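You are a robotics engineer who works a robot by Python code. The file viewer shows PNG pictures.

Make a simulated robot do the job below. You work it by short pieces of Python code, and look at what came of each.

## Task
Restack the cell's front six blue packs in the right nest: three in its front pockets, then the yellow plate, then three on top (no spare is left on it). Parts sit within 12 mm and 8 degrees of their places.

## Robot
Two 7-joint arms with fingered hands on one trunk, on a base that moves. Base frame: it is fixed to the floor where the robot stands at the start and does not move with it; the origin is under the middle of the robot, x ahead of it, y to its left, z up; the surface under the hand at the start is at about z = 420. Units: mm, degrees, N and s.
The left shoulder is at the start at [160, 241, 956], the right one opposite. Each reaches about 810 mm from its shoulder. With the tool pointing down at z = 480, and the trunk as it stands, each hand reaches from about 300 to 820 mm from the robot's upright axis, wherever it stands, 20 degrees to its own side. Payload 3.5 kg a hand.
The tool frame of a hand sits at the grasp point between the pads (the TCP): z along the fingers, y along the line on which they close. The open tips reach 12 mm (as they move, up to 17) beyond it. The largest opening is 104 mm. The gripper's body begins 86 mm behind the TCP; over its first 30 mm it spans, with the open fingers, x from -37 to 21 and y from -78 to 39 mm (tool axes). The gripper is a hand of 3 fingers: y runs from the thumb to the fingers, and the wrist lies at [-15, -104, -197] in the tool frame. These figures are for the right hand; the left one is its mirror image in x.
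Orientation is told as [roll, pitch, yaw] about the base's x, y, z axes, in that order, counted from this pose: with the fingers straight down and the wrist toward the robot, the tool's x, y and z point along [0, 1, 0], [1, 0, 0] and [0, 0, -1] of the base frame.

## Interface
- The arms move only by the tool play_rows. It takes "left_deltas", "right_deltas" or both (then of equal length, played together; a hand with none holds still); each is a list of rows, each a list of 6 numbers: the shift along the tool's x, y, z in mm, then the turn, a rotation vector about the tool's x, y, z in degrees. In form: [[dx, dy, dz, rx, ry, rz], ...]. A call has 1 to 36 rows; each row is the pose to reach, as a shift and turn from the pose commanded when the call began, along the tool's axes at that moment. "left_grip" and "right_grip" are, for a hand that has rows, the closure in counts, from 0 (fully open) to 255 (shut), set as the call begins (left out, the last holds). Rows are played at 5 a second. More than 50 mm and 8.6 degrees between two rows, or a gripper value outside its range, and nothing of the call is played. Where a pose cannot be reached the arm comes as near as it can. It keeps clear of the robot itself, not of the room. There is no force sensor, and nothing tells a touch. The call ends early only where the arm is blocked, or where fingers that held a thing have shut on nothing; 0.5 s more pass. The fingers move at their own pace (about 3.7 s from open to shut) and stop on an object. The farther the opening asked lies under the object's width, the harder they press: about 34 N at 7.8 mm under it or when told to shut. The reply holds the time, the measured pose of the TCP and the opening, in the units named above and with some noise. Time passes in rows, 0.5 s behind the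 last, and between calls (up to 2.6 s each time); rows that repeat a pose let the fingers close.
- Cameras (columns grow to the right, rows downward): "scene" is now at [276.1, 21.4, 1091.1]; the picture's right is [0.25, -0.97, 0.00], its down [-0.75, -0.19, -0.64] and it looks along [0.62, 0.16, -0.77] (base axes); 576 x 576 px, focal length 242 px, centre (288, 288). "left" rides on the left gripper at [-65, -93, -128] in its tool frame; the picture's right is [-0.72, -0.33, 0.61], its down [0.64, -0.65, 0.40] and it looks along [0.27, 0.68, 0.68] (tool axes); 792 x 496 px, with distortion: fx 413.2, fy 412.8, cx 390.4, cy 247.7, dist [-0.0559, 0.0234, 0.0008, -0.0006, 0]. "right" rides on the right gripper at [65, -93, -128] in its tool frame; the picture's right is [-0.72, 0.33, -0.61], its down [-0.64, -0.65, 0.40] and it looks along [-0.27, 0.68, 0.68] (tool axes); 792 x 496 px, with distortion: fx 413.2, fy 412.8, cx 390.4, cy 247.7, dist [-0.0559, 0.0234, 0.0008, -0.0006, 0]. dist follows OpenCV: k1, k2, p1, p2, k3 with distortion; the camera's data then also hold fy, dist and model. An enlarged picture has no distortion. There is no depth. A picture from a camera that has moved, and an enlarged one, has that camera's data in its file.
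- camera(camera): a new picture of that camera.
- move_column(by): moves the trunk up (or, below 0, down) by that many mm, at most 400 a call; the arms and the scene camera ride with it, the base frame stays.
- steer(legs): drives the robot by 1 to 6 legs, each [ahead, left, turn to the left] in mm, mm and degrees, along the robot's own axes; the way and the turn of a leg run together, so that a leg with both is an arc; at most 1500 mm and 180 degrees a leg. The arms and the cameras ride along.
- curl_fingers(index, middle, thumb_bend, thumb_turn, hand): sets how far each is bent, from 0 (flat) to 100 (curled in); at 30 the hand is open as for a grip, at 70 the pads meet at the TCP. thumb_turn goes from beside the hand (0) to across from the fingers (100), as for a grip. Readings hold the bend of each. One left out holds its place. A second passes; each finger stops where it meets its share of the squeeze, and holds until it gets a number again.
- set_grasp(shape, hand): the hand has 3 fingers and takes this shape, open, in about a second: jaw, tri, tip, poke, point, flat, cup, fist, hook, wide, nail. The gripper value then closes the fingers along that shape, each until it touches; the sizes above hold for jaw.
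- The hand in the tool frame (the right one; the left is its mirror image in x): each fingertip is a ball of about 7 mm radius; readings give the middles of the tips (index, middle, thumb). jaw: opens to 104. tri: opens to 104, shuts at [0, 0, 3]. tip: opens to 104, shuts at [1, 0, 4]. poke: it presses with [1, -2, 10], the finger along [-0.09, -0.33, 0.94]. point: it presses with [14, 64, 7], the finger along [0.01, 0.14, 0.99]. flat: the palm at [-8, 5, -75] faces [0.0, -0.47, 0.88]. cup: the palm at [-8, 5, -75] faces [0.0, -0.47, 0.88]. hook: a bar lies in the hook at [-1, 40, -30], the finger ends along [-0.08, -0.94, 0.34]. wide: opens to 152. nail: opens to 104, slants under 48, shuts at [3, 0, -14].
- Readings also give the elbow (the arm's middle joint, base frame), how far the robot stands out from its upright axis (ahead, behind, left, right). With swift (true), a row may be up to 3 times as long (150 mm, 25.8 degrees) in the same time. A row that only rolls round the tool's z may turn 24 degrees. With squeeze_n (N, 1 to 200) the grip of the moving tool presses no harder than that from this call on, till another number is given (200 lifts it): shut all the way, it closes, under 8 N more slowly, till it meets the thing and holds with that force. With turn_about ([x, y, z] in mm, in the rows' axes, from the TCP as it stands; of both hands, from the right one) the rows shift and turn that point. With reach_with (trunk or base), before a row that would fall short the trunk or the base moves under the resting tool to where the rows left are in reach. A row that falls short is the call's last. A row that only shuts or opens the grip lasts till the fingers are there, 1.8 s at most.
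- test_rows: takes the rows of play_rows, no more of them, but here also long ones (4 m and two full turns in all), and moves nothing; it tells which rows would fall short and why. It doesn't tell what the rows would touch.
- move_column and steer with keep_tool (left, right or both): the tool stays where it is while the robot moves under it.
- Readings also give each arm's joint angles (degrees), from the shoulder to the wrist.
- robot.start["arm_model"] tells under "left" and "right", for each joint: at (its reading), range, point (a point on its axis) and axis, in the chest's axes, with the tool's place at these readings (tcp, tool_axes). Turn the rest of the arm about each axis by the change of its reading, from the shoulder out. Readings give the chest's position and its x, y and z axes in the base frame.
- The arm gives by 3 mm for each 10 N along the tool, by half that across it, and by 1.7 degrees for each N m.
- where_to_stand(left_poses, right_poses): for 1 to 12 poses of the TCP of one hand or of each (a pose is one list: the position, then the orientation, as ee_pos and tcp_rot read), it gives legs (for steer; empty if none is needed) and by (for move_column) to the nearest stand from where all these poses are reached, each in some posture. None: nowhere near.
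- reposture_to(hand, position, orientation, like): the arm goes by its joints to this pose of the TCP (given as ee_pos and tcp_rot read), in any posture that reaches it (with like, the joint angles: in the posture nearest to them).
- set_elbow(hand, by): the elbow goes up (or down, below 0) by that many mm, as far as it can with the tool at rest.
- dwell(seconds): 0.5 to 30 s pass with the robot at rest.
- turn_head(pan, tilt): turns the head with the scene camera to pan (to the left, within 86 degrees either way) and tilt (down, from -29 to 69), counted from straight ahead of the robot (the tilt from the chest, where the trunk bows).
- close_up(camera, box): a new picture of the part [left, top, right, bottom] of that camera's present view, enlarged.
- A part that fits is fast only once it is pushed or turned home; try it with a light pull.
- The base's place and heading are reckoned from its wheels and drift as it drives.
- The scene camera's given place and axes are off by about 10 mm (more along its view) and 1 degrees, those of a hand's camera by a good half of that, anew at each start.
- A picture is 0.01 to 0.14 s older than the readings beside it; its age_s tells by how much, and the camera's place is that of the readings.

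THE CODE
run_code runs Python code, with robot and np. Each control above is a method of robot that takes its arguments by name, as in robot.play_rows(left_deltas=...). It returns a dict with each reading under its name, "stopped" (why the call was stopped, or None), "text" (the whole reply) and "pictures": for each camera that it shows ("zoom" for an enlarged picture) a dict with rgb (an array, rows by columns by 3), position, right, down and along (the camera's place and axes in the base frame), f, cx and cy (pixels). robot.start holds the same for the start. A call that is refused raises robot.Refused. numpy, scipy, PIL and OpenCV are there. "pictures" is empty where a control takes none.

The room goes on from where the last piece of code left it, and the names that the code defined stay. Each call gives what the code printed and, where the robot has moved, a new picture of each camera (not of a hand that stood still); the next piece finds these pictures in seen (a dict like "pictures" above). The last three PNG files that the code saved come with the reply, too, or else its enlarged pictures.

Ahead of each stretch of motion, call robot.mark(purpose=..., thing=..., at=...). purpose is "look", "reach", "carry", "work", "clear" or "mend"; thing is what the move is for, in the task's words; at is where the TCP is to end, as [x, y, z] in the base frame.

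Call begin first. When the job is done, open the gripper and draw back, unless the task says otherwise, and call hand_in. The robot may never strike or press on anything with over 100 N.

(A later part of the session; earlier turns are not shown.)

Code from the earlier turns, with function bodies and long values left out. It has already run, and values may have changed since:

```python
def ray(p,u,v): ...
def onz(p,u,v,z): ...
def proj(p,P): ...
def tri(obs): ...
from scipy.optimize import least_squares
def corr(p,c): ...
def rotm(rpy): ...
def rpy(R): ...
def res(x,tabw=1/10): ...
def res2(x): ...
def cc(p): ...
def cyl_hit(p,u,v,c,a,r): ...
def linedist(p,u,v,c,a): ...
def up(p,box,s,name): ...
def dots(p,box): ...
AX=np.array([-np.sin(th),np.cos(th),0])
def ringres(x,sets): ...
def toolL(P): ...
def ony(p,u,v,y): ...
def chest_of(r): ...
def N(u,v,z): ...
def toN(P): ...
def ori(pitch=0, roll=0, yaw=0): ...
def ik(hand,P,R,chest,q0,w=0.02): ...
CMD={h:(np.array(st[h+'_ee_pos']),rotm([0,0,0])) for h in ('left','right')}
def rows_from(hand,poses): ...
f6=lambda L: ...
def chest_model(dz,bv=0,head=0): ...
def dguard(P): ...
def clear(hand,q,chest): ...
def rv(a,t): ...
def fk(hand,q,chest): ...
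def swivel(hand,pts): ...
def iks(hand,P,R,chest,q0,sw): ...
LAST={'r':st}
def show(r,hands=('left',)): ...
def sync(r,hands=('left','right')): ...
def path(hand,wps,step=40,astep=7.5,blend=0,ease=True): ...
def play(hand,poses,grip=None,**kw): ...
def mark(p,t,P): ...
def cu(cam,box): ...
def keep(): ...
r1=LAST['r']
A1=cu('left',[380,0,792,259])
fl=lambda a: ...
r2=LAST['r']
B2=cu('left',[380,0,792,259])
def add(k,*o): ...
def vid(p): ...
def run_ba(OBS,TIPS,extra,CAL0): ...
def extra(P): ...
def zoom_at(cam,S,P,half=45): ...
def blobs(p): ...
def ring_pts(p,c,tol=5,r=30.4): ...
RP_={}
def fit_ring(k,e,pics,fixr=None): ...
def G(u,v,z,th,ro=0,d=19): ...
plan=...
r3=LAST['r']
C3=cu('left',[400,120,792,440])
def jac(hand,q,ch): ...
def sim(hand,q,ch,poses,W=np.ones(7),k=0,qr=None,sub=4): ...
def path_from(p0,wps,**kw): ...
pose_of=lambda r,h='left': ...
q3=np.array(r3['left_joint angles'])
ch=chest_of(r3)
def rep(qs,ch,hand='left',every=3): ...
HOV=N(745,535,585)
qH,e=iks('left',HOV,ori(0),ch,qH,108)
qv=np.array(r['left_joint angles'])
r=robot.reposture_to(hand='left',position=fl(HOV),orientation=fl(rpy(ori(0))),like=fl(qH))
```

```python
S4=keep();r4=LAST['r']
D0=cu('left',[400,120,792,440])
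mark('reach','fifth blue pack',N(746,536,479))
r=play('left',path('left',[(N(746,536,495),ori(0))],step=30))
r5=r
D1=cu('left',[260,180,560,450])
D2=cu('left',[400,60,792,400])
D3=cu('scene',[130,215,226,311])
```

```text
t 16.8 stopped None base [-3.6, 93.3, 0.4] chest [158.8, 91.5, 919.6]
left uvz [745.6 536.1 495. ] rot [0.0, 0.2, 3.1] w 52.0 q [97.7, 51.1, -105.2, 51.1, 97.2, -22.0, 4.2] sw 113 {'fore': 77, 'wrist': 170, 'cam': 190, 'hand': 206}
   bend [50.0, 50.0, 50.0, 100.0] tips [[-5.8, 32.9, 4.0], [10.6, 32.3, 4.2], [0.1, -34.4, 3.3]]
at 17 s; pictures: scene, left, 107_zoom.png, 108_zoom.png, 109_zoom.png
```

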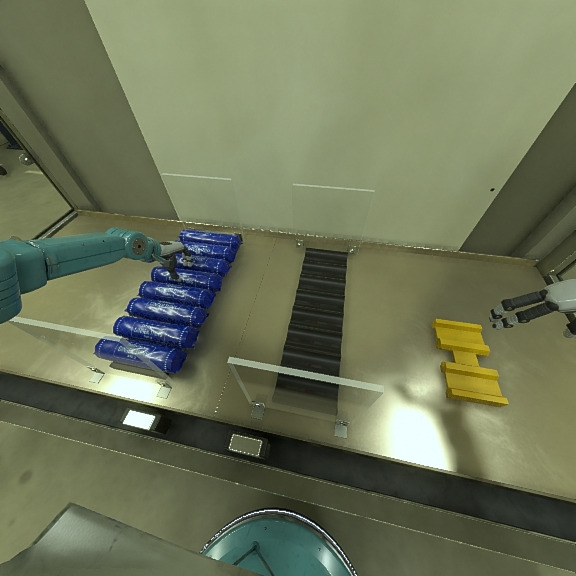

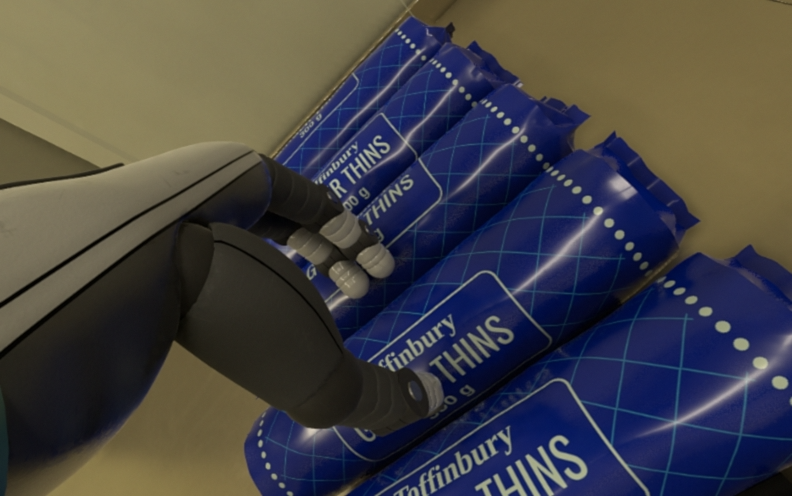

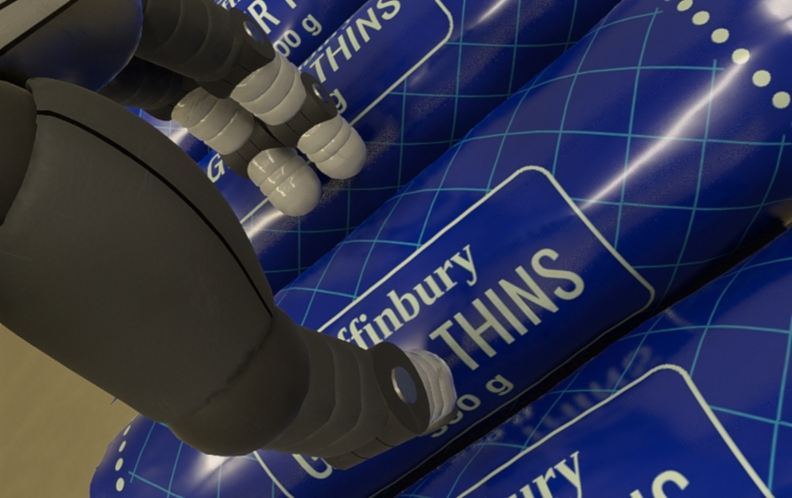

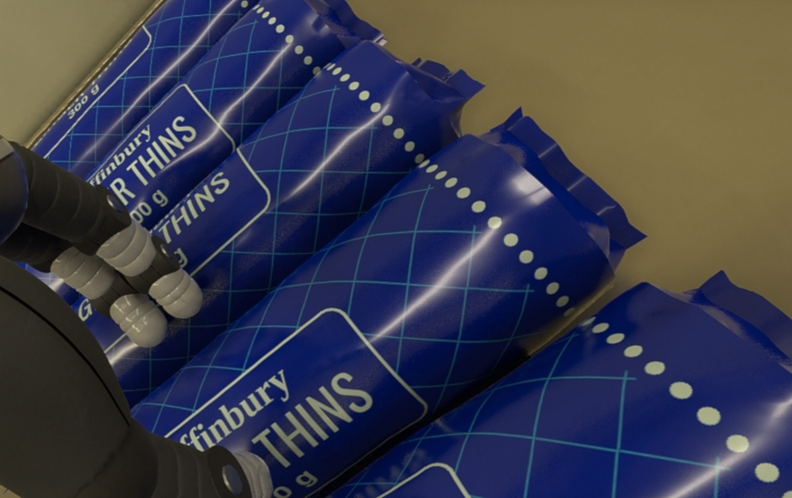

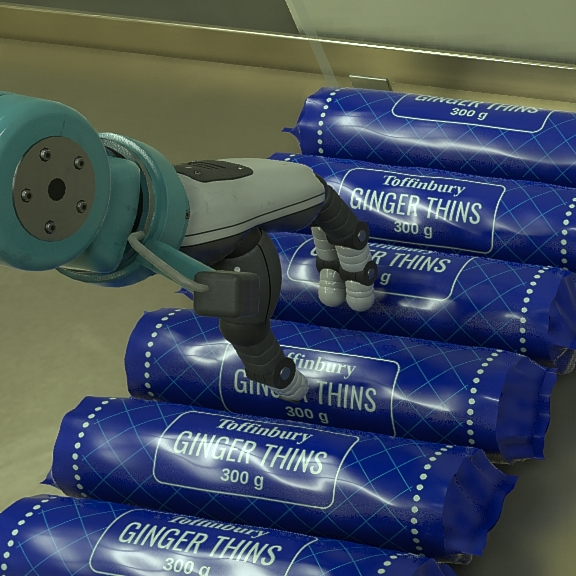

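```python
def fit_ring2(c,pics,fixr=None,r0=30.4):
    sets=[(cc(p),ring_pts(p,c,9)) for p in pics]
    def f(x):
        r=list(ringres(x,sets));r.append((x[3]-r0)/(0.05 if fixr else 3));r.append((x[2]-c[2])/10);return r
    s=least_squares(f,list(c)+[r0],loss='soft_l1',f_scale=.3)
    return toN(s.x[:3]).round(1),round(float(s.x[3]),1),[len(a[1]) for a in sets],round(float(np.median(abs(s.fun))),2)
for k,v in ((4,446),(5,443),(6,442)):
    c=N(476.3+67.2*(k-1),v,457.5)
    print(k,fit_ring2(c,[D2,D0,C3,RP_[k,'r'][1]]),fit_ring2(c,[D2,D0,C3,D3]+RP_[k,'r']))
def tipsW(r,h='left'):
    P,R=pose_of(r,h);return [P+R@np.array(t) for t in r[h+'_fingertips']]
print(proj(cc(D1),tipsW(r5)),proj(cc(D3),tipsW(r5)))
print([toN(t) for t in tipsW(r5)])
print('tip tri',toN(tri([(cc(D1),342,156),(cc(D3),361,297)])[0]),toN(tri([(cc(D1),296,190),(cc(D3),332,294)])[0]))
# silhouette of pack 5 (far side) and pack 4 (far side)
for (u,v),c in [((380,203),N(745,537,457.5)),((300,275),N(745,537,457.5)),((600,25),N(745,537,457.5)),((560,385),N(678,537,457.5)),((720,275),N(678,537,457.5))]: print(linedist(cc(D1),u,v,c,AX))
```

```text
4 (array([680.1, 446. , 453.7]), 29.0, [8, 8, 9, 10], 0.97) (array([676.9, 446.3, 457.9]), 30.3, [8, 8, 9, 7, 8, 10, 4], 1.05)
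5 (array([748.5, 444.8, 454.5]), 27.4, [9, 10, 9, 9], 1.32) (array([743.3, 445.2, 460.1]), 28.2, [9, 10, 9, 9, 11, 9, 5], 1.38)
6 (array([817.7, 441.6, 452.3]), 26.8, [6, 8, 8, 8], 1.3) (array([808.9, 442.1, 462.9]), 25.3, [6, 8, 8, 7, 8, 8, 3], 1.27)
[[341.78 162.21]
 [299.38 202.49]
 [421.07 406.88]] [[359.7  299.29]
 [331.8  296.66]
 [291.85 387.72]]
[array([778.48, 530.38, 490.89]), array([777.82, 546.78, 490.69]), array([711.16, 536.05, 491.82])]
tip tri [778.14 528.61 493.2 ] [772.14 540.53 500.1 ]
32.49356570016174
31.505517968627014
31.183457522584895
31.92030201911507
31.8700381550729
at 17 s; pictures: none, as the robot has not moved
```

```python
for k,v in ((4,446),(5,443),(6,442)):
    c=N(476.3+67.2*(k-1),v,457.5)
    for nm,p in [('D2',D2),('C3',C3),('D0',D0),('L2',RP_[k,'r'][1]),('S',D3)]:
        pts=ring_pts(p,c,9);q=cc(p)
        def f(x): return ringres(np.concatenate([N(x[0],x[1],457.5),[30.8]]),[(q,pts)])
        s=least_squares(f,toN(c)[:2],loss='soft_l1',f_scale=.3)
        print(k,nm,fit_ring2(c,[p],1,30.8),s.x.round(1),np.abs(s.fun).mean().round(2))
for p,r in [(D2,r5),(C3,r3),(D0,r4),(B2,r2),(A1,r1)]:
    P,R=pose_of(r);print(R.T@(p['position']-P),1000*R.T@p['along'],1000*R.T@p['right'],p['age_s'])
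```

```text
4 D2 (array([680.1, 445.7, 455.6]), 30.8, [8], 0.13) [679.6 446. ] 0.24
4 C3 (array([679.9, 446.5, 456.3]), 30.8, [9], 0.12) [679.7 446.6] 0.2
4 D0 (array([679.1, 447. , 456.8]), 30.8, [8], 0.09) [679.  447.1] 0.2
4 L2 (array([678. , 446.2, 457.8]), 30.8, [10], 0.25) [678.1 446.2] 0.4
4 S (array([676.9, 446.2, 457.7]), 30.8, [7], 0.15) [677.  446.3] 0.17
5 D2 (array([747.2, 444.8, 456. ]), 30.8, [9], 0.15) [746.3 445. ] 0.32
5 C3 (array([638.6, 465.6, 698.4]), 30.8, [9], 0.19) [751.8 440.3] 6.67
5 D0 (array([640.6, 467.4, 732.7]), 30.8, [10], 0.17) [753.9 441.4] 7.56
5 L2 (array([554.2, 458.8, 782.4]), 30.8, [9], 1.02) [755.9 442.6] 5.96
5 S (array([744.1, 445.2, 457.7]), 30.8, [9], 0.15) [744.2 445.3] 0.25
6 D2 (array([813.2, 442. , 457.2]), 30.8, [6], 0.04) [812.9 442.1] 0.15
6 C3 (array([814.7, 442.5, 455.6]), 30.8, [8], 0.1) [813.2 442.7] 0.23
6 D0 (array([812.8, 443.2, 456.7]), 30.8, [8], 0.08) [812.3 443.3] 0.19
6 L2 (array([812.1, 442.1, 456.9]), 30.8, [8], 0.15) [811.7 442.1] 0.24
6 S (array([810.5, 442.4, 457.3]), 30.8, [7], 0.07) [810.4 442.3] 0.17
[ -65.37  -91.52 -129.68] [268.4  684.48 677.81] [-719.33 -325.54  613.64] 0.138
[ -66.27  -90.8  -127.93] [269.1  684.24 677.74] [-718.81 -325.75  614.22] 0.133
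[ -64.13  -92.15 -128.58] [269.62 684.25 677.62] [-719.07 -324.82  614.24] 0.125
[ -64.55  -92.51 -130.53] [268.29 683.77 678.54] [-718.62 -327.07  613.6 ] 0.136
[ -67.12  -90.17 -129.94] [270.18 681.76 679.85] [-722.16 -323.46  611.36] 0.134
at 17 s; pictures: none, as the robot has not moved
```

```python
r=play('left',path('left',[(N(746.6,536.5,476.5),ori(0))],step=7))
E1=cu('left',[260,180,560,450])
E2=cu('scene',[130,215,226,311])
```

```text
t 18.0 stopped None base [-3.7, 93.3, 0.4] chest [157.2, 89.7, 918.7]
left uvz [748.4 536.5 482.8] rot [0.0, -0.8, 3.2] w 51.7 q [94.1, 49.1, -102.1, 46.8, 100.3, -20.5, -0.9] sw 113 {'fore': 63, 'wrist': 168, 'cam': 189, 'hand': 205}
   bend [50.0, 52.0, 50.0, 100.0] tips [[-6.1, 32.2, 2.6], [10.5, 31.0, 2.3], [-0.2, -35.2, 3.5]]
at 18 s; pictures: scene, left, 112_zoom.png, 113_zoom.png
```

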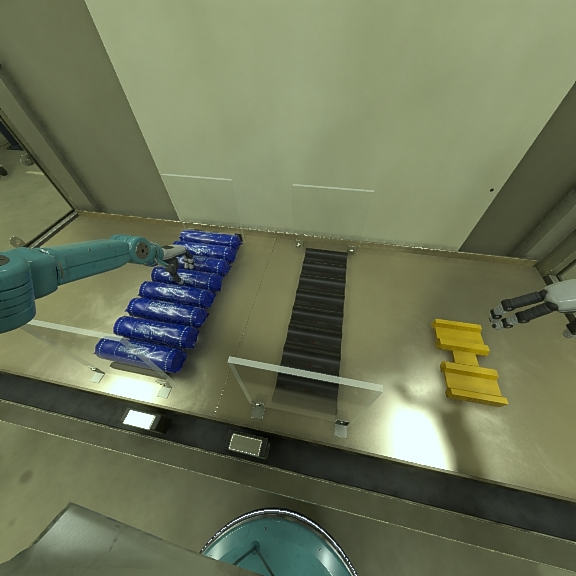

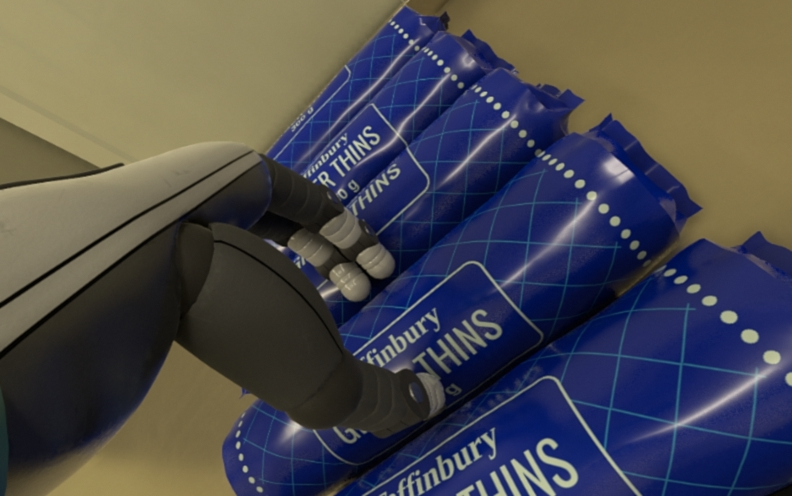

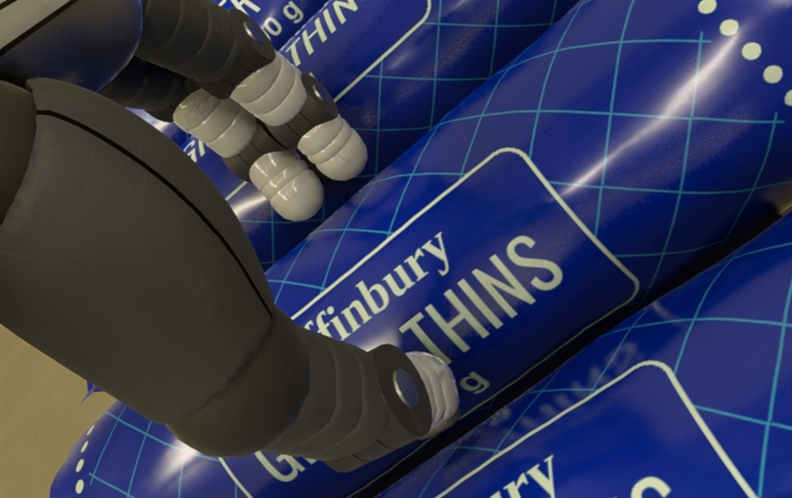

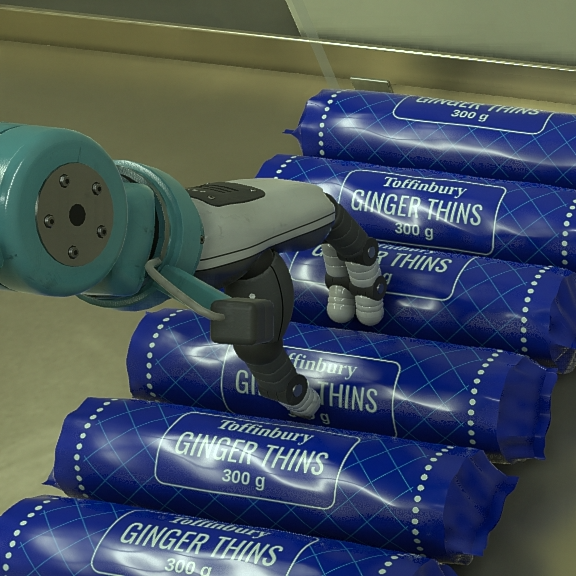

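```python
r=play('left',[(N(743,536.5,478),ori(0)),(N(742.6,536.5,476),ori(0))])
E1=cu('left',[260,180,560,450])
E2=cu('scene',[130,215,226,311])
print([toN(t) for t in tipsW(r)])
```

```text
t 18.9 stopped None base [-3.6, 93.3, 0.4] chest [157.7, 90.0, 918.4]
left uvz [744.9 536.8 480.9] rot [0.1, -0.8, 3.2] w 53.0 q [94.5, 50.0, -103.3, 48.8, 98.5, -19.7, 1.7] sw 113 {'fore': 63, 'wrist': 165, 'cam': 186, 'hand': 201}
   bend [49.0, 49.0, 50.0, 100.0] tips [[-6.1, 34.6, 4.5], [11.3, 34.2, 3.8], [-0.2, -33.8, 2.1]]
[array([779.6 , 530.89, 476.87]), array([779.1 , 548.29, 477.6 ]), array([711.15, 536.43, 478.33])]
at 19 s; pictures: scene, left, 116_zoom.png, 117_zoom.png
```

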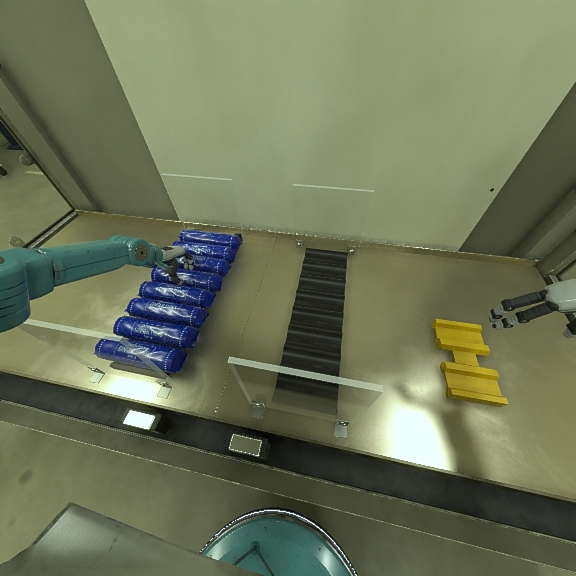

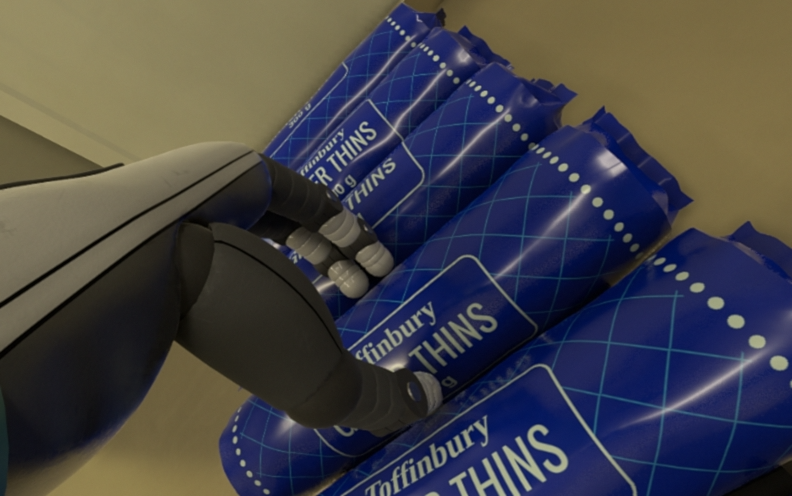

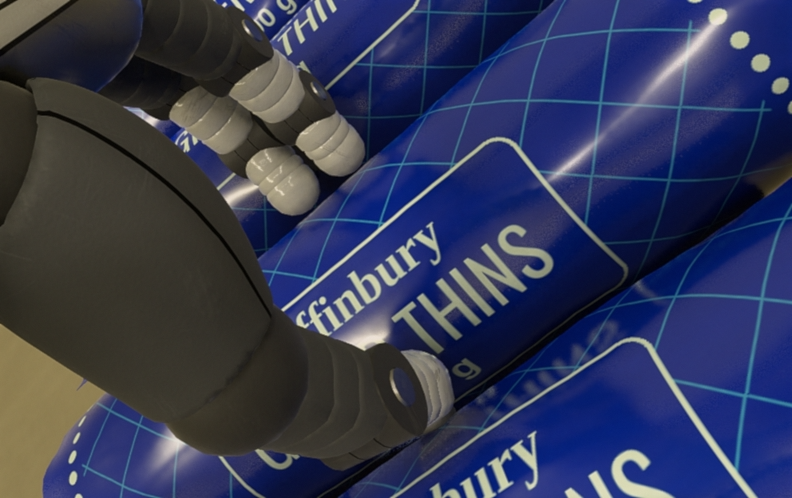

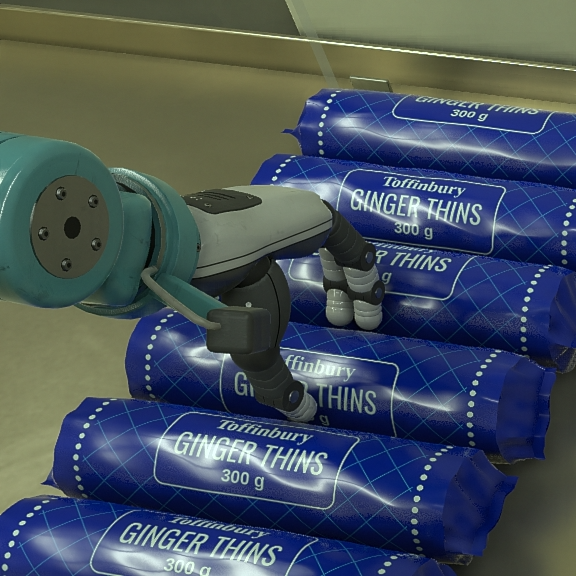

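```python
p=(N(743.5,536.5,476),ori(0))
r=play('left',[p,p,p],grip=255,squeeze_n=25)
print([toN(t) for t in tipsW(r)])
mark('carry','fifth blue pack',plan['n1'][0])
r=play('left',[(N(744.5,536.5,z),ori(0)) for z in (479,482,486,491)])
print([toN(t) for t in tipsW(r)])
E1=cu('left',[260,180,560,450])
E2=cu('scene',[130,215,226,311])
```

```text
t 20.1 stopped None base [-3.6, 93.3, 0.4] chest [158.2, 90.2, 919.1]
left uvz [745.1 537.5 479.8] rot [0.0, -0.4, 3.1] w 47.8 q [94.2, 49.5, -102.5, 47.6, 99.6, -20.6, 0.2] sw 113 {'fore': 63, 'wrist': 168, 'cam': 188, 'hand': 203}
   bend [52.0, 52.0, 51.0, 100.0] tips [[-6.0, 30.3, 4.6], [10.1, 30.7, 2.9], [-0.2, -31.3, 2.7]]
[array([775.5 , 531.6 , 475.41]), array([775.83, 547.7 , 477.11]), array([713.87, 537.18, 476.88])]
time_s: 21.6
left_ee_pos: [716.6, 573.9, 492.0]
left_tcp_rot: [0.0, 0.2, 3.1]
left_width: 31.9
left_shape: jaw
left_bend: [60.0, 58.0, 58.0, 100.0]
left_fingertips: [[-5.0, 20.4, 3.8], [10.4, 23.2, 2.7], [-0.4, -21.3, 1.9]]
left_joint angles: [98.1, 50.8, -107.2, 50.6, 99.3, -21.0, 3.2]
left_elbow: [374.3, 547.0, 832.5]
right_ee_pos: [614.5, -268.5, 655.6]
right_tcp_rot: [-0.1, 0.0, 92.7]
right_width: 104.0
right_shape: jaw
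right_bend: [30.0, 30.0, 30.0, 97.0]
right_fingertips: [[6.1, 58.3, 3.1], [-10.7, 58.3, 4.1], [0.7, -59.1, 2.2]]
right_joint angles: [86.2, 53.7, -48.1, 68.7, -75.6, 93.7, 98.1]
right_elbow: [355.2, -382.1, 824.3]
left joints allow a turn about the tool's z of: [0.0, 0.0]
trunk travel left (down, up): [-13.0, 741.0]
robot x, y, heading: [-3.6, 93.3, 0.4]
stands out: [782.0, 240.0, 542.0, 543.0]
chest position: [160.1, 90.8, 920.0]
chest axes: [[0.89, 0.001, -0.4559], [-0.0011, 1.0, 0.0001], [0.4559, 0.0005, 0.89]]
head pan, tilt: [14.3, 50.5]
stopped in row 4 (left hand): the held thing left the tool; the commanded pose is now the measured one
t 21.6 stopped stopped in row 4 (left hand): the held thing left the tool; the commanded pose is now the measured one base [-3.6, 93.3, 0.4] chest [160.1, 90.8, 920.0]
left uvz [744.7 536.9 492. ] rot [0.0, 0.2, 3.1] w 31.9 q [98.1, 50.8, -107.2, 50.6, 99.3, -21.0, 3.2] sw 115 {'fore': 77, 'wrist': 170, 'cam': 190, 'hand': 206}
   bend [60.0, 58.0, 58.0, 100.0] tips [[-5.0, 20.4, 3.8], [10.4, 23.2, 2.7], [-0.4, -21.3, 1.9]]
[array([765.12, 531.98, 488.13]), array([767.87, 547.39, 489.22]), array([723.41, 536.44, 490.17])]
at 22 s; pictures: scene, left, 121_zoom.png, 122_zoom.png
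```

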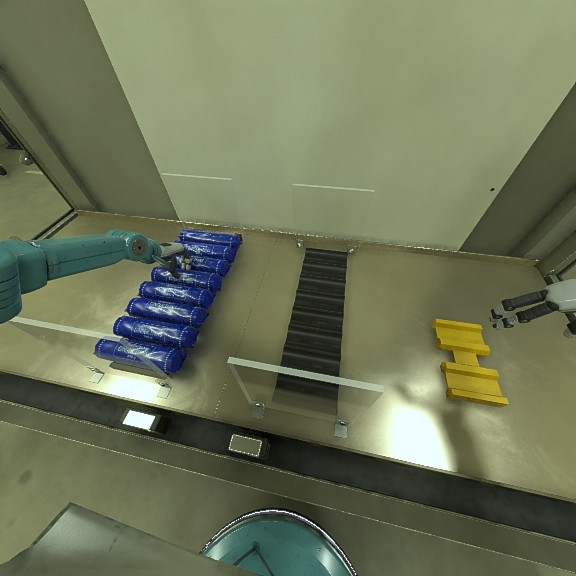

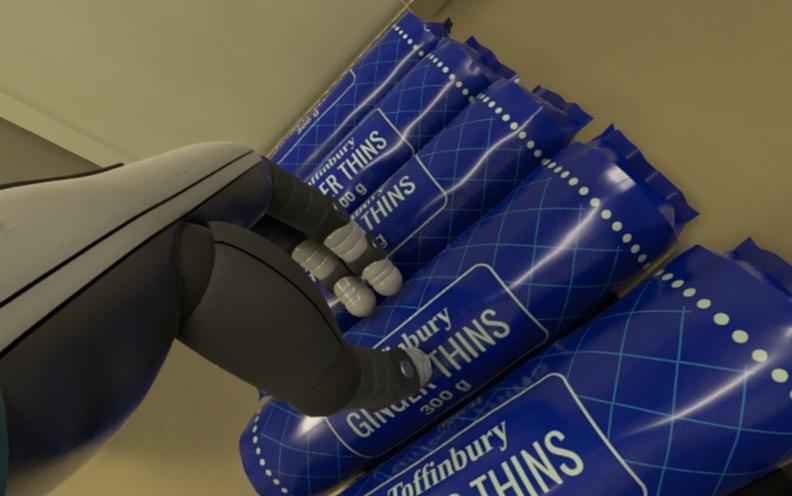

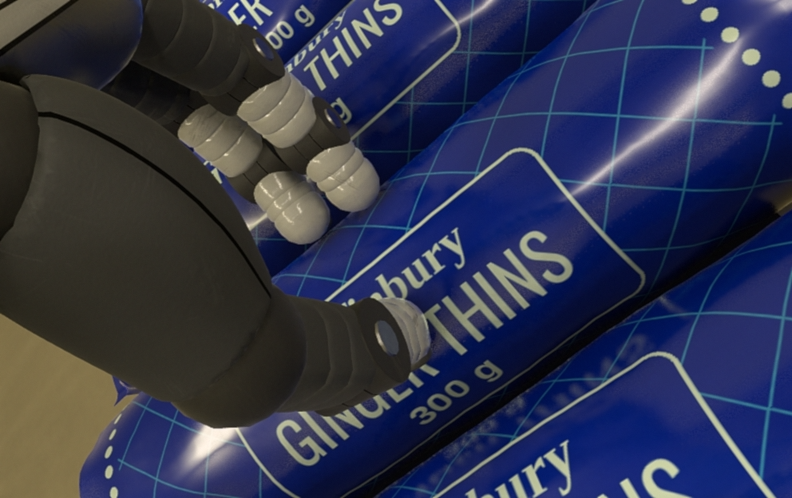

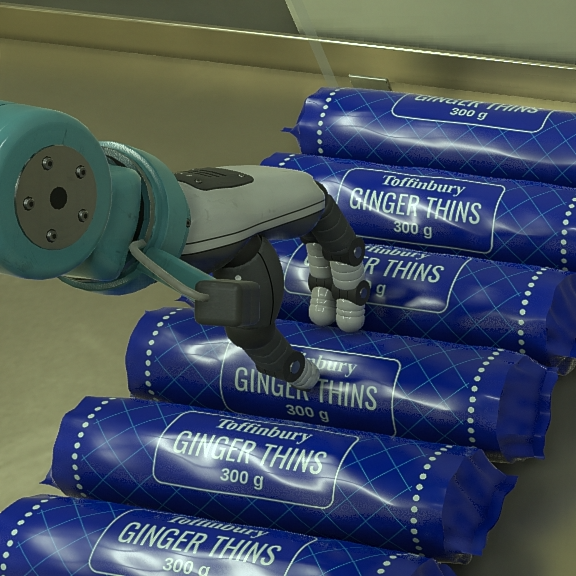

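```python
mark('mend','fifth blue pack',N(745,535,477))
r=play('left',[(N(745,535,z),ori(0)) for z in (491,488,484,480,477)],grip=130)
print([toN(t) for t in tipsW(r)])
mark('work','slide the fifth blue pack out of the row',N(745,392,475))
r=play('left',[(N(744.5,v,477),ori(0)) for v in (535,535,529,519,505)],grip=148)
print([toN(t) for t in tipsW(r)])
E2=cu('scene',[140,215,256,331])
```

```text
t 23.4 stopped None base [-3.7, 93.3, 0.4] chest [158.6, 91.0, 918.8]
left uvz [745.9 535.2 481.4] rot [0.1, -0.6, 3.0] w 51.7 q [95.6, 49.2, -105.4, 48.0, 100.6, -19.5, 1.0] sw 115 {'fore': 67, 'wrist': 169, 'cam': 189, 'hand': 205}
   bend [51.0, 53.0, 49.0, 100.0] tips [[-6.1, 32.4, 4.0], [11.5, 30.4, 3.4], [-0.5, -36.5, 3.3]]
[array([778.39, 529.21, 477.73]), array([776.35, 546.81, 478.34]), array([709.47, 534.69, 477.72])]
t 24.9 stopped None base [-3.6, 93.3, 0.4] chest [158.9, 91.2, 918.7]
left uvz [746.6 508.  479.5] rot [0.3, -0.3, 3.1] w 46.4 q [99.7, 48.8, -112.8, 54.4, 87.5, -17.7, 19.8] sw 119 {'fore': 76, 'wrist': 165, 'cam': 189, 'hand': 204}
   bend [53.0, 54.0, 51.0, 100.0] tips [[-5.6, 29.3, 4.2], [11.0, 29.3, 2.9], [0.3, -32.5, 2.1]]
[array([775.9 , 502.5 , 475.42]), array([775.83, 519.1 , 476.81]), array([714.07, 508.18, 477.23])]
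at 25 s; pictures: scene, left, 126_zoom.png
```

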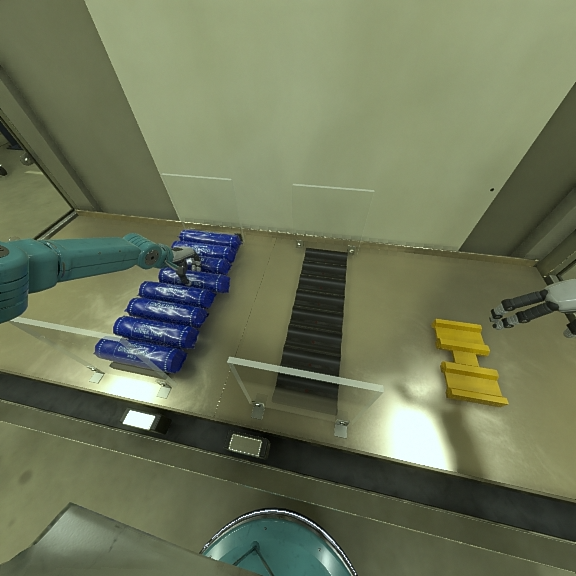

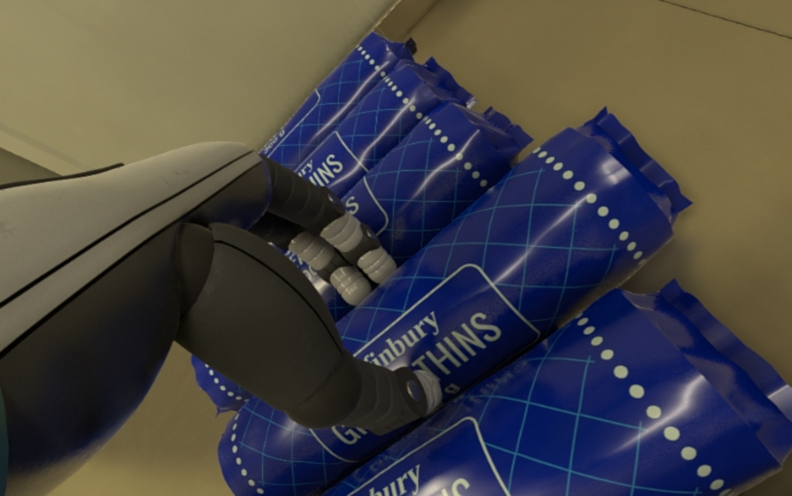

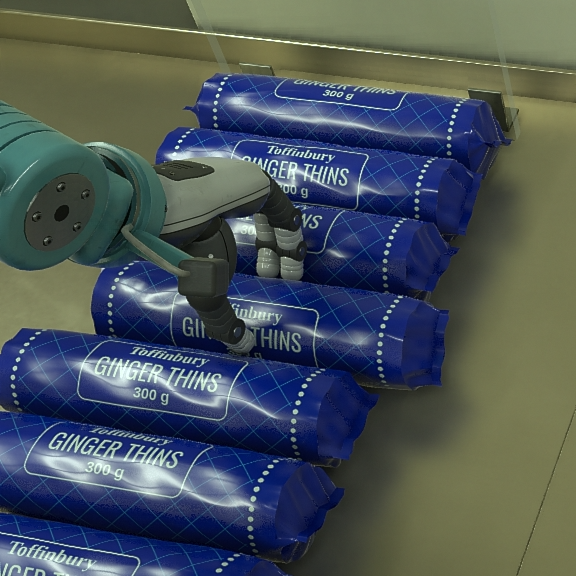

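```python
p=path('left',[(N(744.3,467,476.5),ori(0)),(N(744.3,450,474.5),ori(0)),(N(744.3,389,474.5),ori(0))],step=17)
rep(sim('left',r['left_joint angles'],ch,p),ch,every=2)
t=robot.test_rows(left_deltas=rows_from('left',p))['text'];print(t)
if t.startswith('every'):
    r=play('left',p)
    print([toN(t) for t in tipsW(r)])
    E2=cu('scene',[160,215,286,341]);E1=cu('left',[400,60,792,400])
```

```text
0 [744. 497. 477.] [ 100.   48. -114.   56.   85.  -18.   24.] sw 119 [77, 164, 188, 204]
   2 [744. 464. 476.] [ 102.   47. -115.   61.   69.  -19.   42.] sw 118 [81, 161, 189, 204]
   4 [744. 430. 475.] [ 101.   45. -113.   64.   58.  -23.   53.] sw 115 [80, 160, 194, 204]
   6 [744. 397. 475.] [ 100.   43. -111.   67.   51.  -27.   60.] sw 112 [80, 159, 204, 204]
   7 [744. 389. 475.] [ 100.   43. -111.   68.   50.  -28.   62.] sw 112 [80, 159, 207, 204]
every row is in reach
left fingertips at the last pose, as now bent (base frame): [[753.0, 422.0, 470.0], [752.0, 439.0, 470.0], [691.0, 425.0, 471.0]]
t 27.0 stopped None base [-3.6, 93.3, 0.4] chest [158.8, 91.4, 919.1]
left uvz [744.6 391.  478.2] rot [0.4, -0.4, 3.2] w 46.5 q [100.3, 43.1, -110.6, 68.6, 48.9, -28.9, 62.3] sw 111 {'fore': 82, 'wrist': 159, 'cam': 207, 'hand': 205}
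   bend [53.0, 53.0, 51.0, 100.0] tips [[-5.6, 29.3, 4.2], [10.4, 29.4, 4.3], [0.3, -32.5, 2.1]]
[array([773.99, 385.61, 474.17]), array([774.01, 401.61, 474.18]), array([712.15, 391.17, 475.88])]
at 27 s; pictures: scene, left, 130_zoom.png, 131_zoom.png
```

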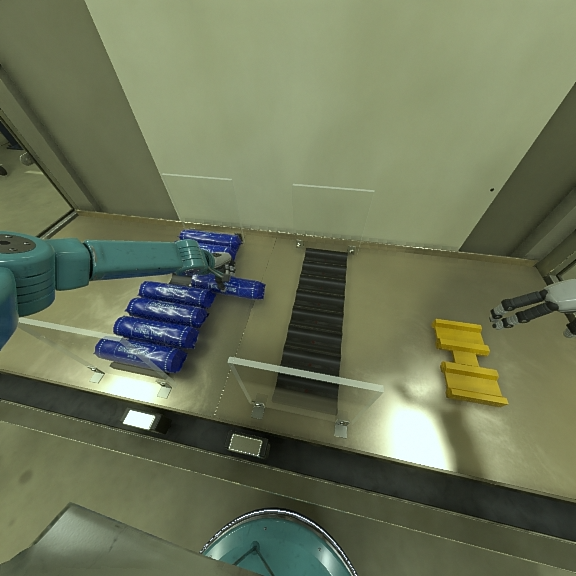

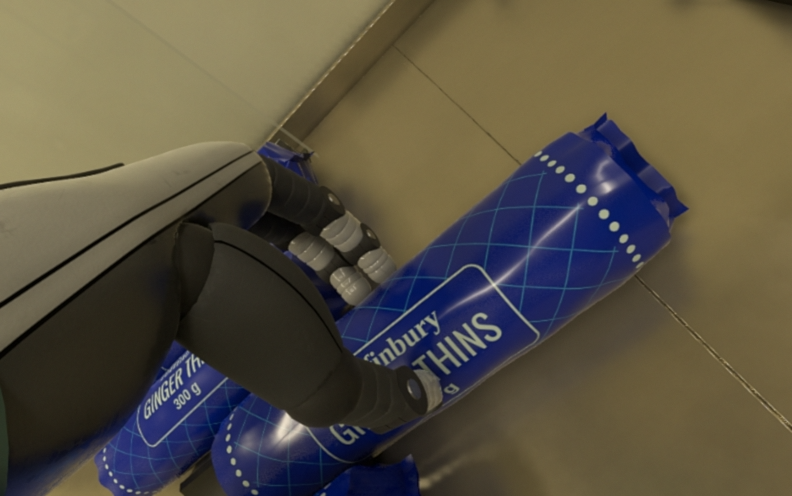

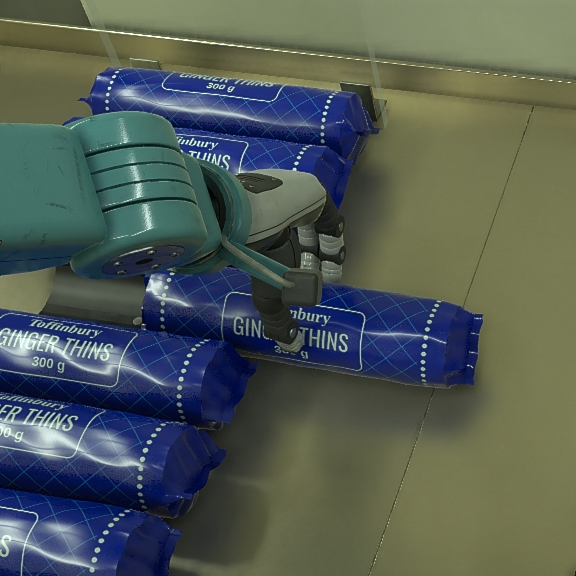

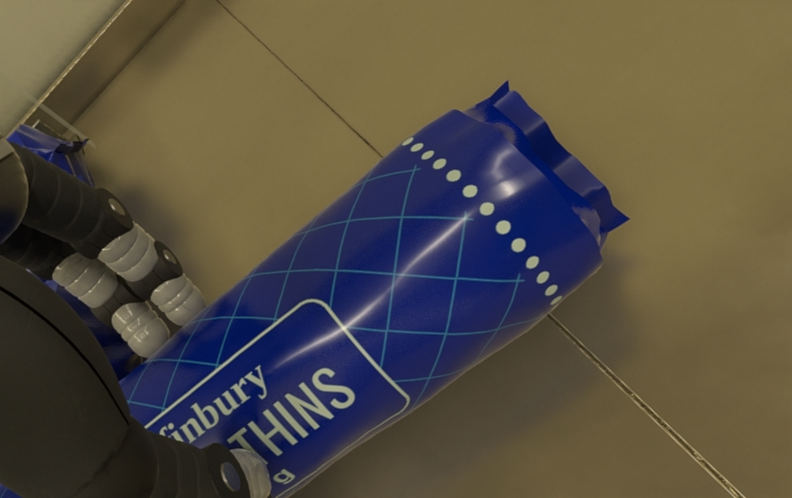

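```python
print(fit_ring2(N(743,301,453),[E1,E2],1,30.8),fit_ring2(N(743,301,453),[E2],1,30.8),fit_ring2(N(744.5,488,457),[E2],1,30.8))
mark('reach','fifth blue pack',N(744,390,463))
r=play('left',[(N(744,390,z),ori(0)) for z in (478,479,478,473,467,463)],grip=84)
print([toN(t) for t in tipsW(r)])
if abs(r['left_ee_pos'][2]-463)<1.5:
    r=play('left',[CMD['left']],grip=255,squeeze_n=25)
    print([toN(t) for t in tipsW(r)])
E2=cu('scene',[160,215,286,341]);E1=cu('left',[400,60,792,400])
```

```text
(array([744.1, 300.7, 451.5]), 30.8, [11, 9], 0.69) (array([741.1, 299.9, 453.5]), 30.8, [9], 0.09) (array([743.4, 489. , 457. ]), 30.8, [2], 0.0)
t 28.6 stopped None base [-3.6, 93.3, 0.4] chest [159.7, 90.8, 917.8]
left uvz [744.7 391.  462.6] rot [0.0, -0.1, 2.9] w 70.5 q [99.7, 41.8, -112.6, 66.6, 48.5, -26.6, 64.0] sw 114 {'fore': 76, 'wrist': 158, 'cam': 206, 'hand': 203}
   bend [43.0, 43.0, 43.0, 99.0] tips [[-5.3, 42.2, 4.2], [12.5, 41.7, 4.5], [0.1, -42.7, 2.6]]
[array([786.94, 385.72, 458.47]), array([786.44, 403.52, 458.17]), array([702.04, 391.12, 459.93])]
t 30.1 stopped None base [-3.6, 93.3, 0.4] chest [159.6, 90.8, 917.8]
left uvz [743.6 390.9 463.7] rot [0.1, -0.1, 2.9] w 52.7 q [99.8, 41.9, -112.6, 66.7, 48.4, -26.7, 64.0] sw 114 {'fore': 76, 'wrist': 158, 'cam': 206, 'hand': 203}
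   bend [49.0, 49.0, 50.0, 100.0] tips [[-5.6, 33.8, 3.4], [10.4, 34.9, 3.9], [-0.1, -36.7, 3.2]]
[array([777.43, 385.28, 460.35]), array([778.53, 401.29, 459.88]), array([706.93, 390.78, 460.44])]
at 30 s; pictures: scene, left, 135_zoom.png, 136_zoom.png
```

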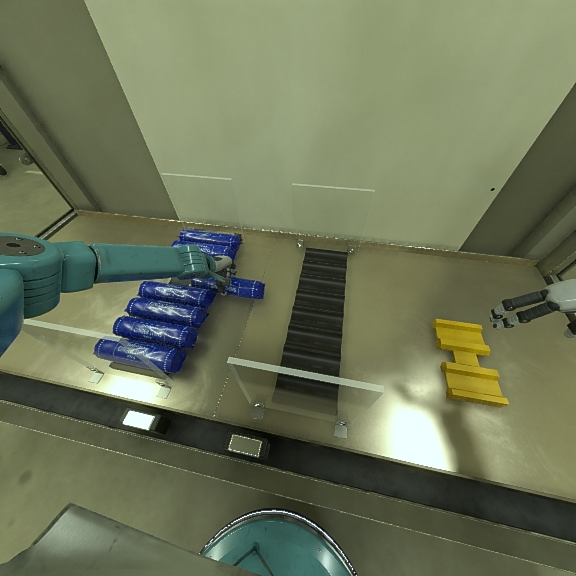

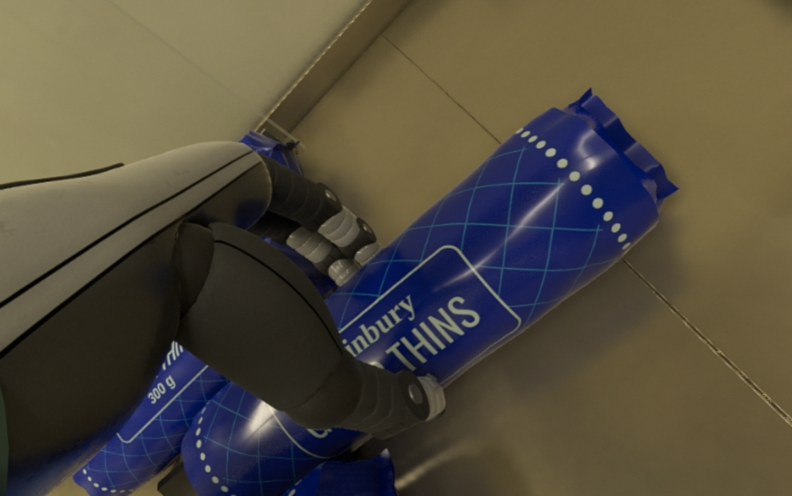

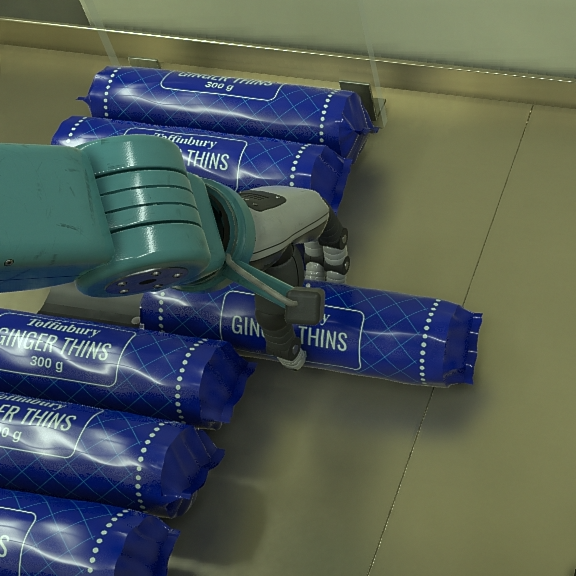

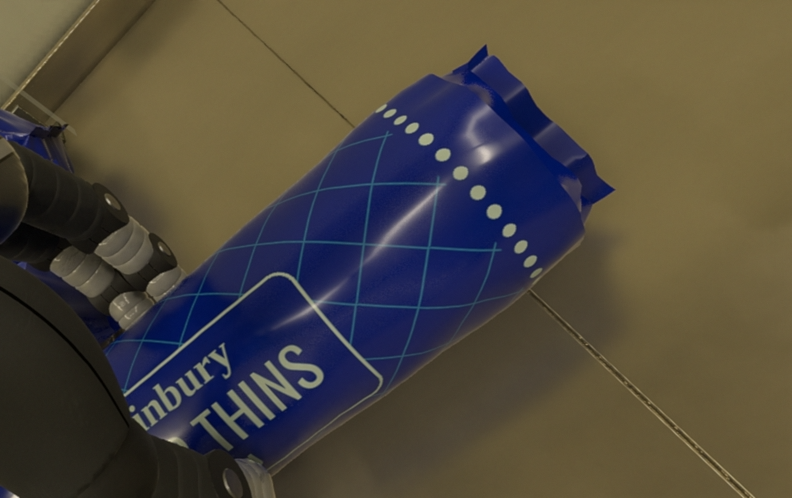

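```python
def sep(r,h='left'):
    t=np.array(r[h+'_fingertips']);return (t[0,1]+t[1,1])/2-t[2,1]
def GP(u,v,z,th,off,ro=0,ya=0):
    R=ori(th,ro,ya);return N(u,v,z)-R@np.array(off,float),R
def check(hand,p,every=3,verbose=True):
    r=LAST['r'];c=chest_of(r);qs=sim(hand,r[hand+'_joint angles'],c,p)
    if verbose: rep(qs,c,hand,every)
    t=robot.test_rows(**{hand+'_deltas':rows_from(hand,p)})['text'].split('\n')[0]
    m=min(min(clear(hand,q,c).values()) for q in qs);print(t,'min clearance',m)
    return t.startswith('every') and m>=0
OFF=[3.5,-1.2,9]
s0=sep(r);Ea=E1
mark('carry','fifth blue pack',GP(476.5,95,462,30,OFF)[0])
r=play('left',[(N(744,390,z),ori(0)) for z in (468,480,500,520)])
print(s0,sep(r))
if not r['stopped'] and abs(sep(r)-s0)<1.5:
    p=path('left',[(N(738,370,550),ori(1)),GP(650,190,550,15,OFF),GP(560,95,535,26,OFF),GP(515,95,515,30,OFF)],step=35,blend=1)
    if check('left',p): r=play('left',p)
E2=cu('scene',[220,270,400,450]);E1=cu('left',[400,60,792,400])
```

```text
t 31.4 stopped None base [-3.7, 93.3, 0.4] chest [158.2, 91.0, 918.9]
left uvz [742.  389.9 520.2] rot [0.1, -0.2, 2.9] w 50.6 q [107.0, 46.7, -112.9, 75.9, 52.2, -32.8, 61.2] sw 111 {'fore': 106, 'wrist': 160, 'cam': 205, 'hand': 203}
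   bend [49.0, 49.0, 53.0, 100.0] tips [[-4.5, 34.2, 3.9], [10.4, 34.9, 3.9], [-0.1, -36.7, 3.2]]
71.05 71.25
   0 [741. 380. 534.] [ 109.   47. -113.   79.   54.  -36.   61.] sw 110 [116, 164, 202, 203]
   3 [702. 292. 554.] [ 112.   41. -112.   89.   56.  -50.   69.] sw 106 [136, 169, 164, 197]
   6 [657. 198. 557.] [ 113.   30. -110.   91.   62.  -61.   76.] sw 104 [148, 143, 141, 161]
   9 [591. 119. 547.] [ 111.   19. -108.   92.   68.  -68.   83.] sw 101 [122, 112, 100, 119]
   12 [521.  92. 522.] [ 107.   16. -109.   96.   70.  -70.   89.] sw 98 [79, 64, 47, 66]
every row is in reach min clearance 47
t 34.4 stopped None base [-3.6, 93.3, 0.4] chest [159.7, 90.5, 919.6]
left uvz [520.5  92.2 520.1] rot [0.0, 30.0, 2.8] w 50.3 q [106.5, 15.9, -108.8, 96.0, 69.2, -69.7, 89.5] sw 98 {'fore': 78, 'wrist': 63, 'cam': 47, 'hand': 66}
   bend [49.0, 49.0, 53.0, 100.0] tips [[-4.5, 34.2, 3.9], [10.4, 34.9, 3.9], [0.5, -35.9, 3.3]]
at 34 s; pictures: scene, left, 141_zoom.png, 142_zoom.png
```

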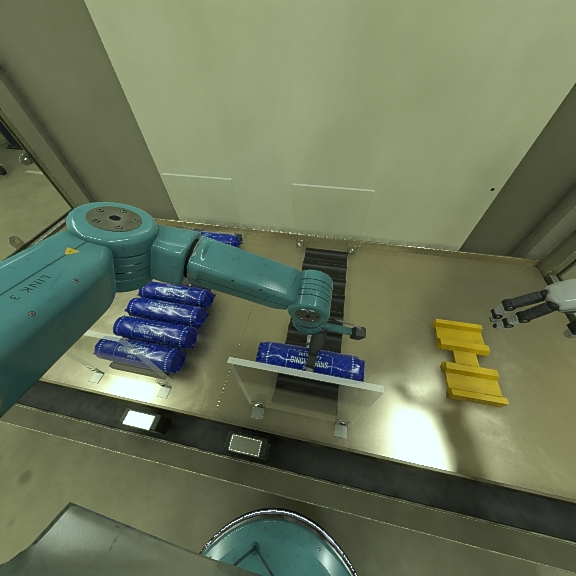

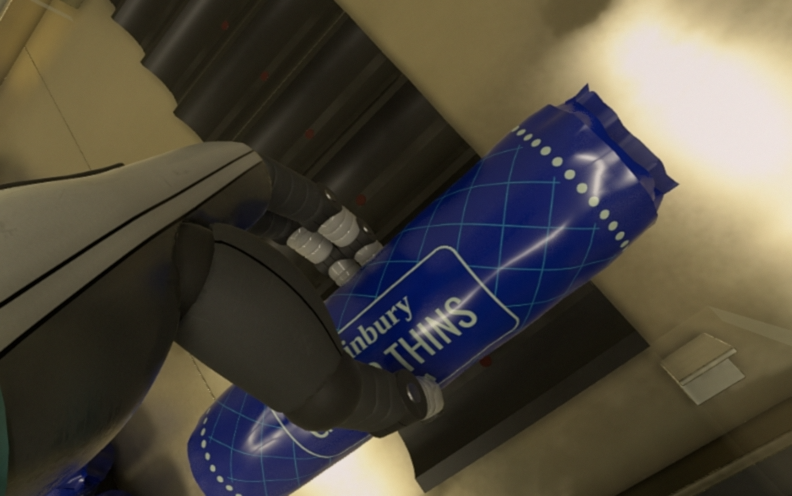

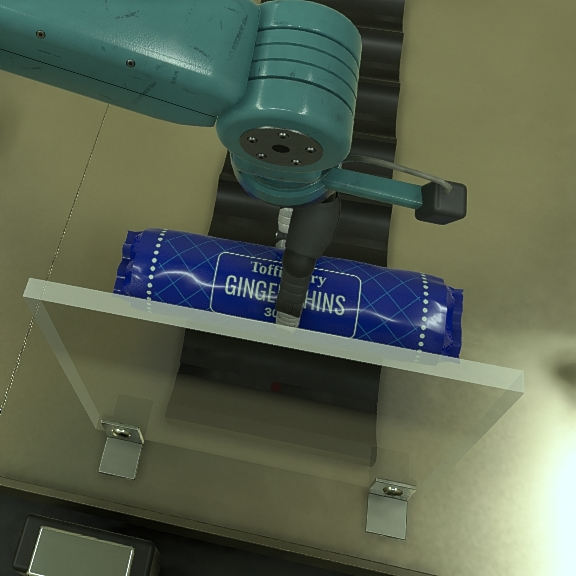

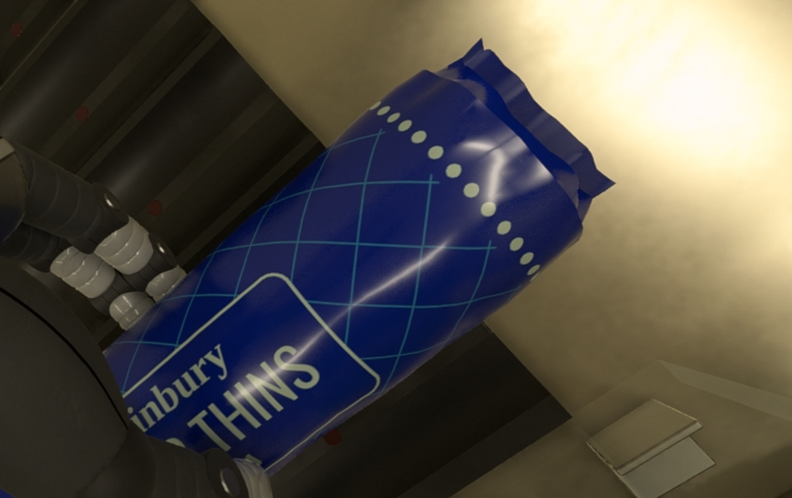

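```python
S5=keep();r6=LAST['r']
for u,v in [(486,362),(362,200),(309,135),(264,76),(225,26)]: print(toN(onz(cc(S5['left']),u,v,425)))
print('scene dot1',toN(onz(cc(E2),275.5,387.5,425)),'guard',toN(onz(cc(E2),30,277,679)),toN(onz(cc(E2),523,371,679)))
E3=cu('left',[160,370,360,496])
print(fit_ring2(N(515,1.5,513),[E1],1,30.8),fit_ring2(N(515,1.5,513),[E2],1,30.8))
print(fit_ring2(N(515,188.5,513),[E3],1,30.8),fit_ring2(N(515,188.5,513),[E2],1,30.8))
P,R,pts,axs=fk('left',r6['left_joint angles'],chest_of(r6))
print('wrist',toN(pts[5]),toN(axs[5]),[ (t,proj(cc(E2),pts[5]+t*axs[5])) for t in (-35,-30,30,35)])
print('cam',toN(cc(E1)['position']),proj(cc(E2),cc(E1)['position']),[toN(onz(cc(E2),u,v,cc(E1)['position'][2])) for u,v in [(415,219),(446,224),(466,214),(440,180)]])
```

```text
[478.19  94.62 425.  ]
[612.57  93.75 425.  ]
[679.96  95.22 425.  ]
[747.91  94.68 425.  ]
[814.04  94.73 425.  ]
scene dot1 [475.53  95.68 425.  ] guard [431.54 225.49 679.  ] [430.78 -18.47 679.  ]
(array([519.3,   2.8, 509.7]), 30.8, [8], 0.25) (array([516. ,   4.1, 513. ]), 30.8, [5], 0.23)
(array([519.3, 190.1, 513. ]), 30.8, [3], 0.03) (array([517.5, 201.6, 516. ]), 30.8, [7], 2.93)
wrist [528.35 106.34 744.36] [-0.99 -0.01 -0.12] [(-35, array([302.56,  27.94])), (-30, array([301.33,  35.77])), (30, array([285.35, 138.08])), (35, array([283.9 , 147.38]))]
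cam [500.37  24.22 682.58] [434.92 219.49] [array([498.74,  34.48, 682.58]), array([498.8 ,  18.46, 682.58]), array([506.63,   8.2 , 682.58]), array([524.96,  22.02, 682.58])]
at 34 s; pictures: 144_zoom.png
```

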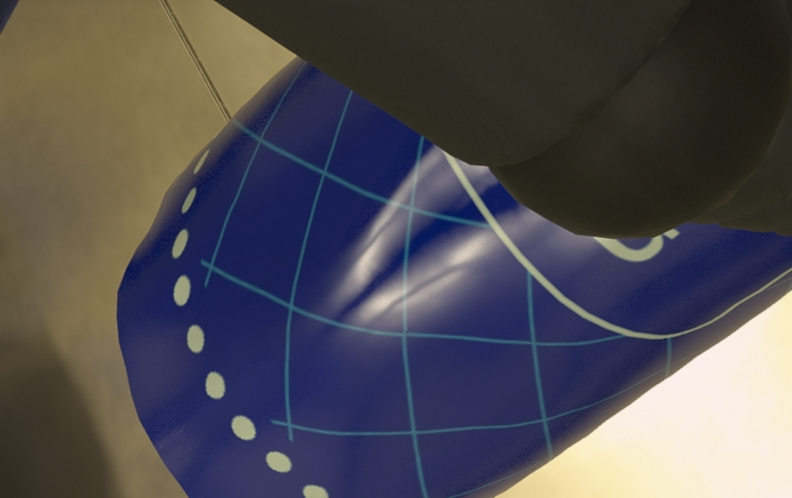

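```python
p=path('left',[GP(480,93.3,487,29,OFF),GP(474.3,93.3,474,28.5,OFF),GP(474.3,93.3,464.5,28.5,OFF)],step=16,blend=.6)
if check('left',p):
    r=play('left',p);print([toN(t) for t in tipsW(r)],toN(CMD['left'][0]))
    if np.linalg.norm(np.array(r['left_ee_pos'])-CMD['left'][0])<4:
        mark('clear','fifth blue pack',GP(505,93,520,28.5,OFF)[0])
        r=play('left',[CMD['left']],grip=88);print([toN(t) for t in tipsW(r)])
E2=cu('scene',[220,270,400,450])
```

```text
0 [515.  91. 518.] [ 106.   16. -109.   97.   68.  -70.   91.] sw 98 [72, 57, 41, 60]
   3 [485.  90. 491.] [ 103.   15. -112.  101.   62.  -69.   98.] sw 97 [32, 13, 7, 26]
   5 [480.  90. 472.] [ 101.   15. -113.   99.   59.  -68.   99.] sw 97 [17, -2, 1, 20]
every row is in reach min clearance -2
at 34 s; pictures: scene, 146_zoom.png
```

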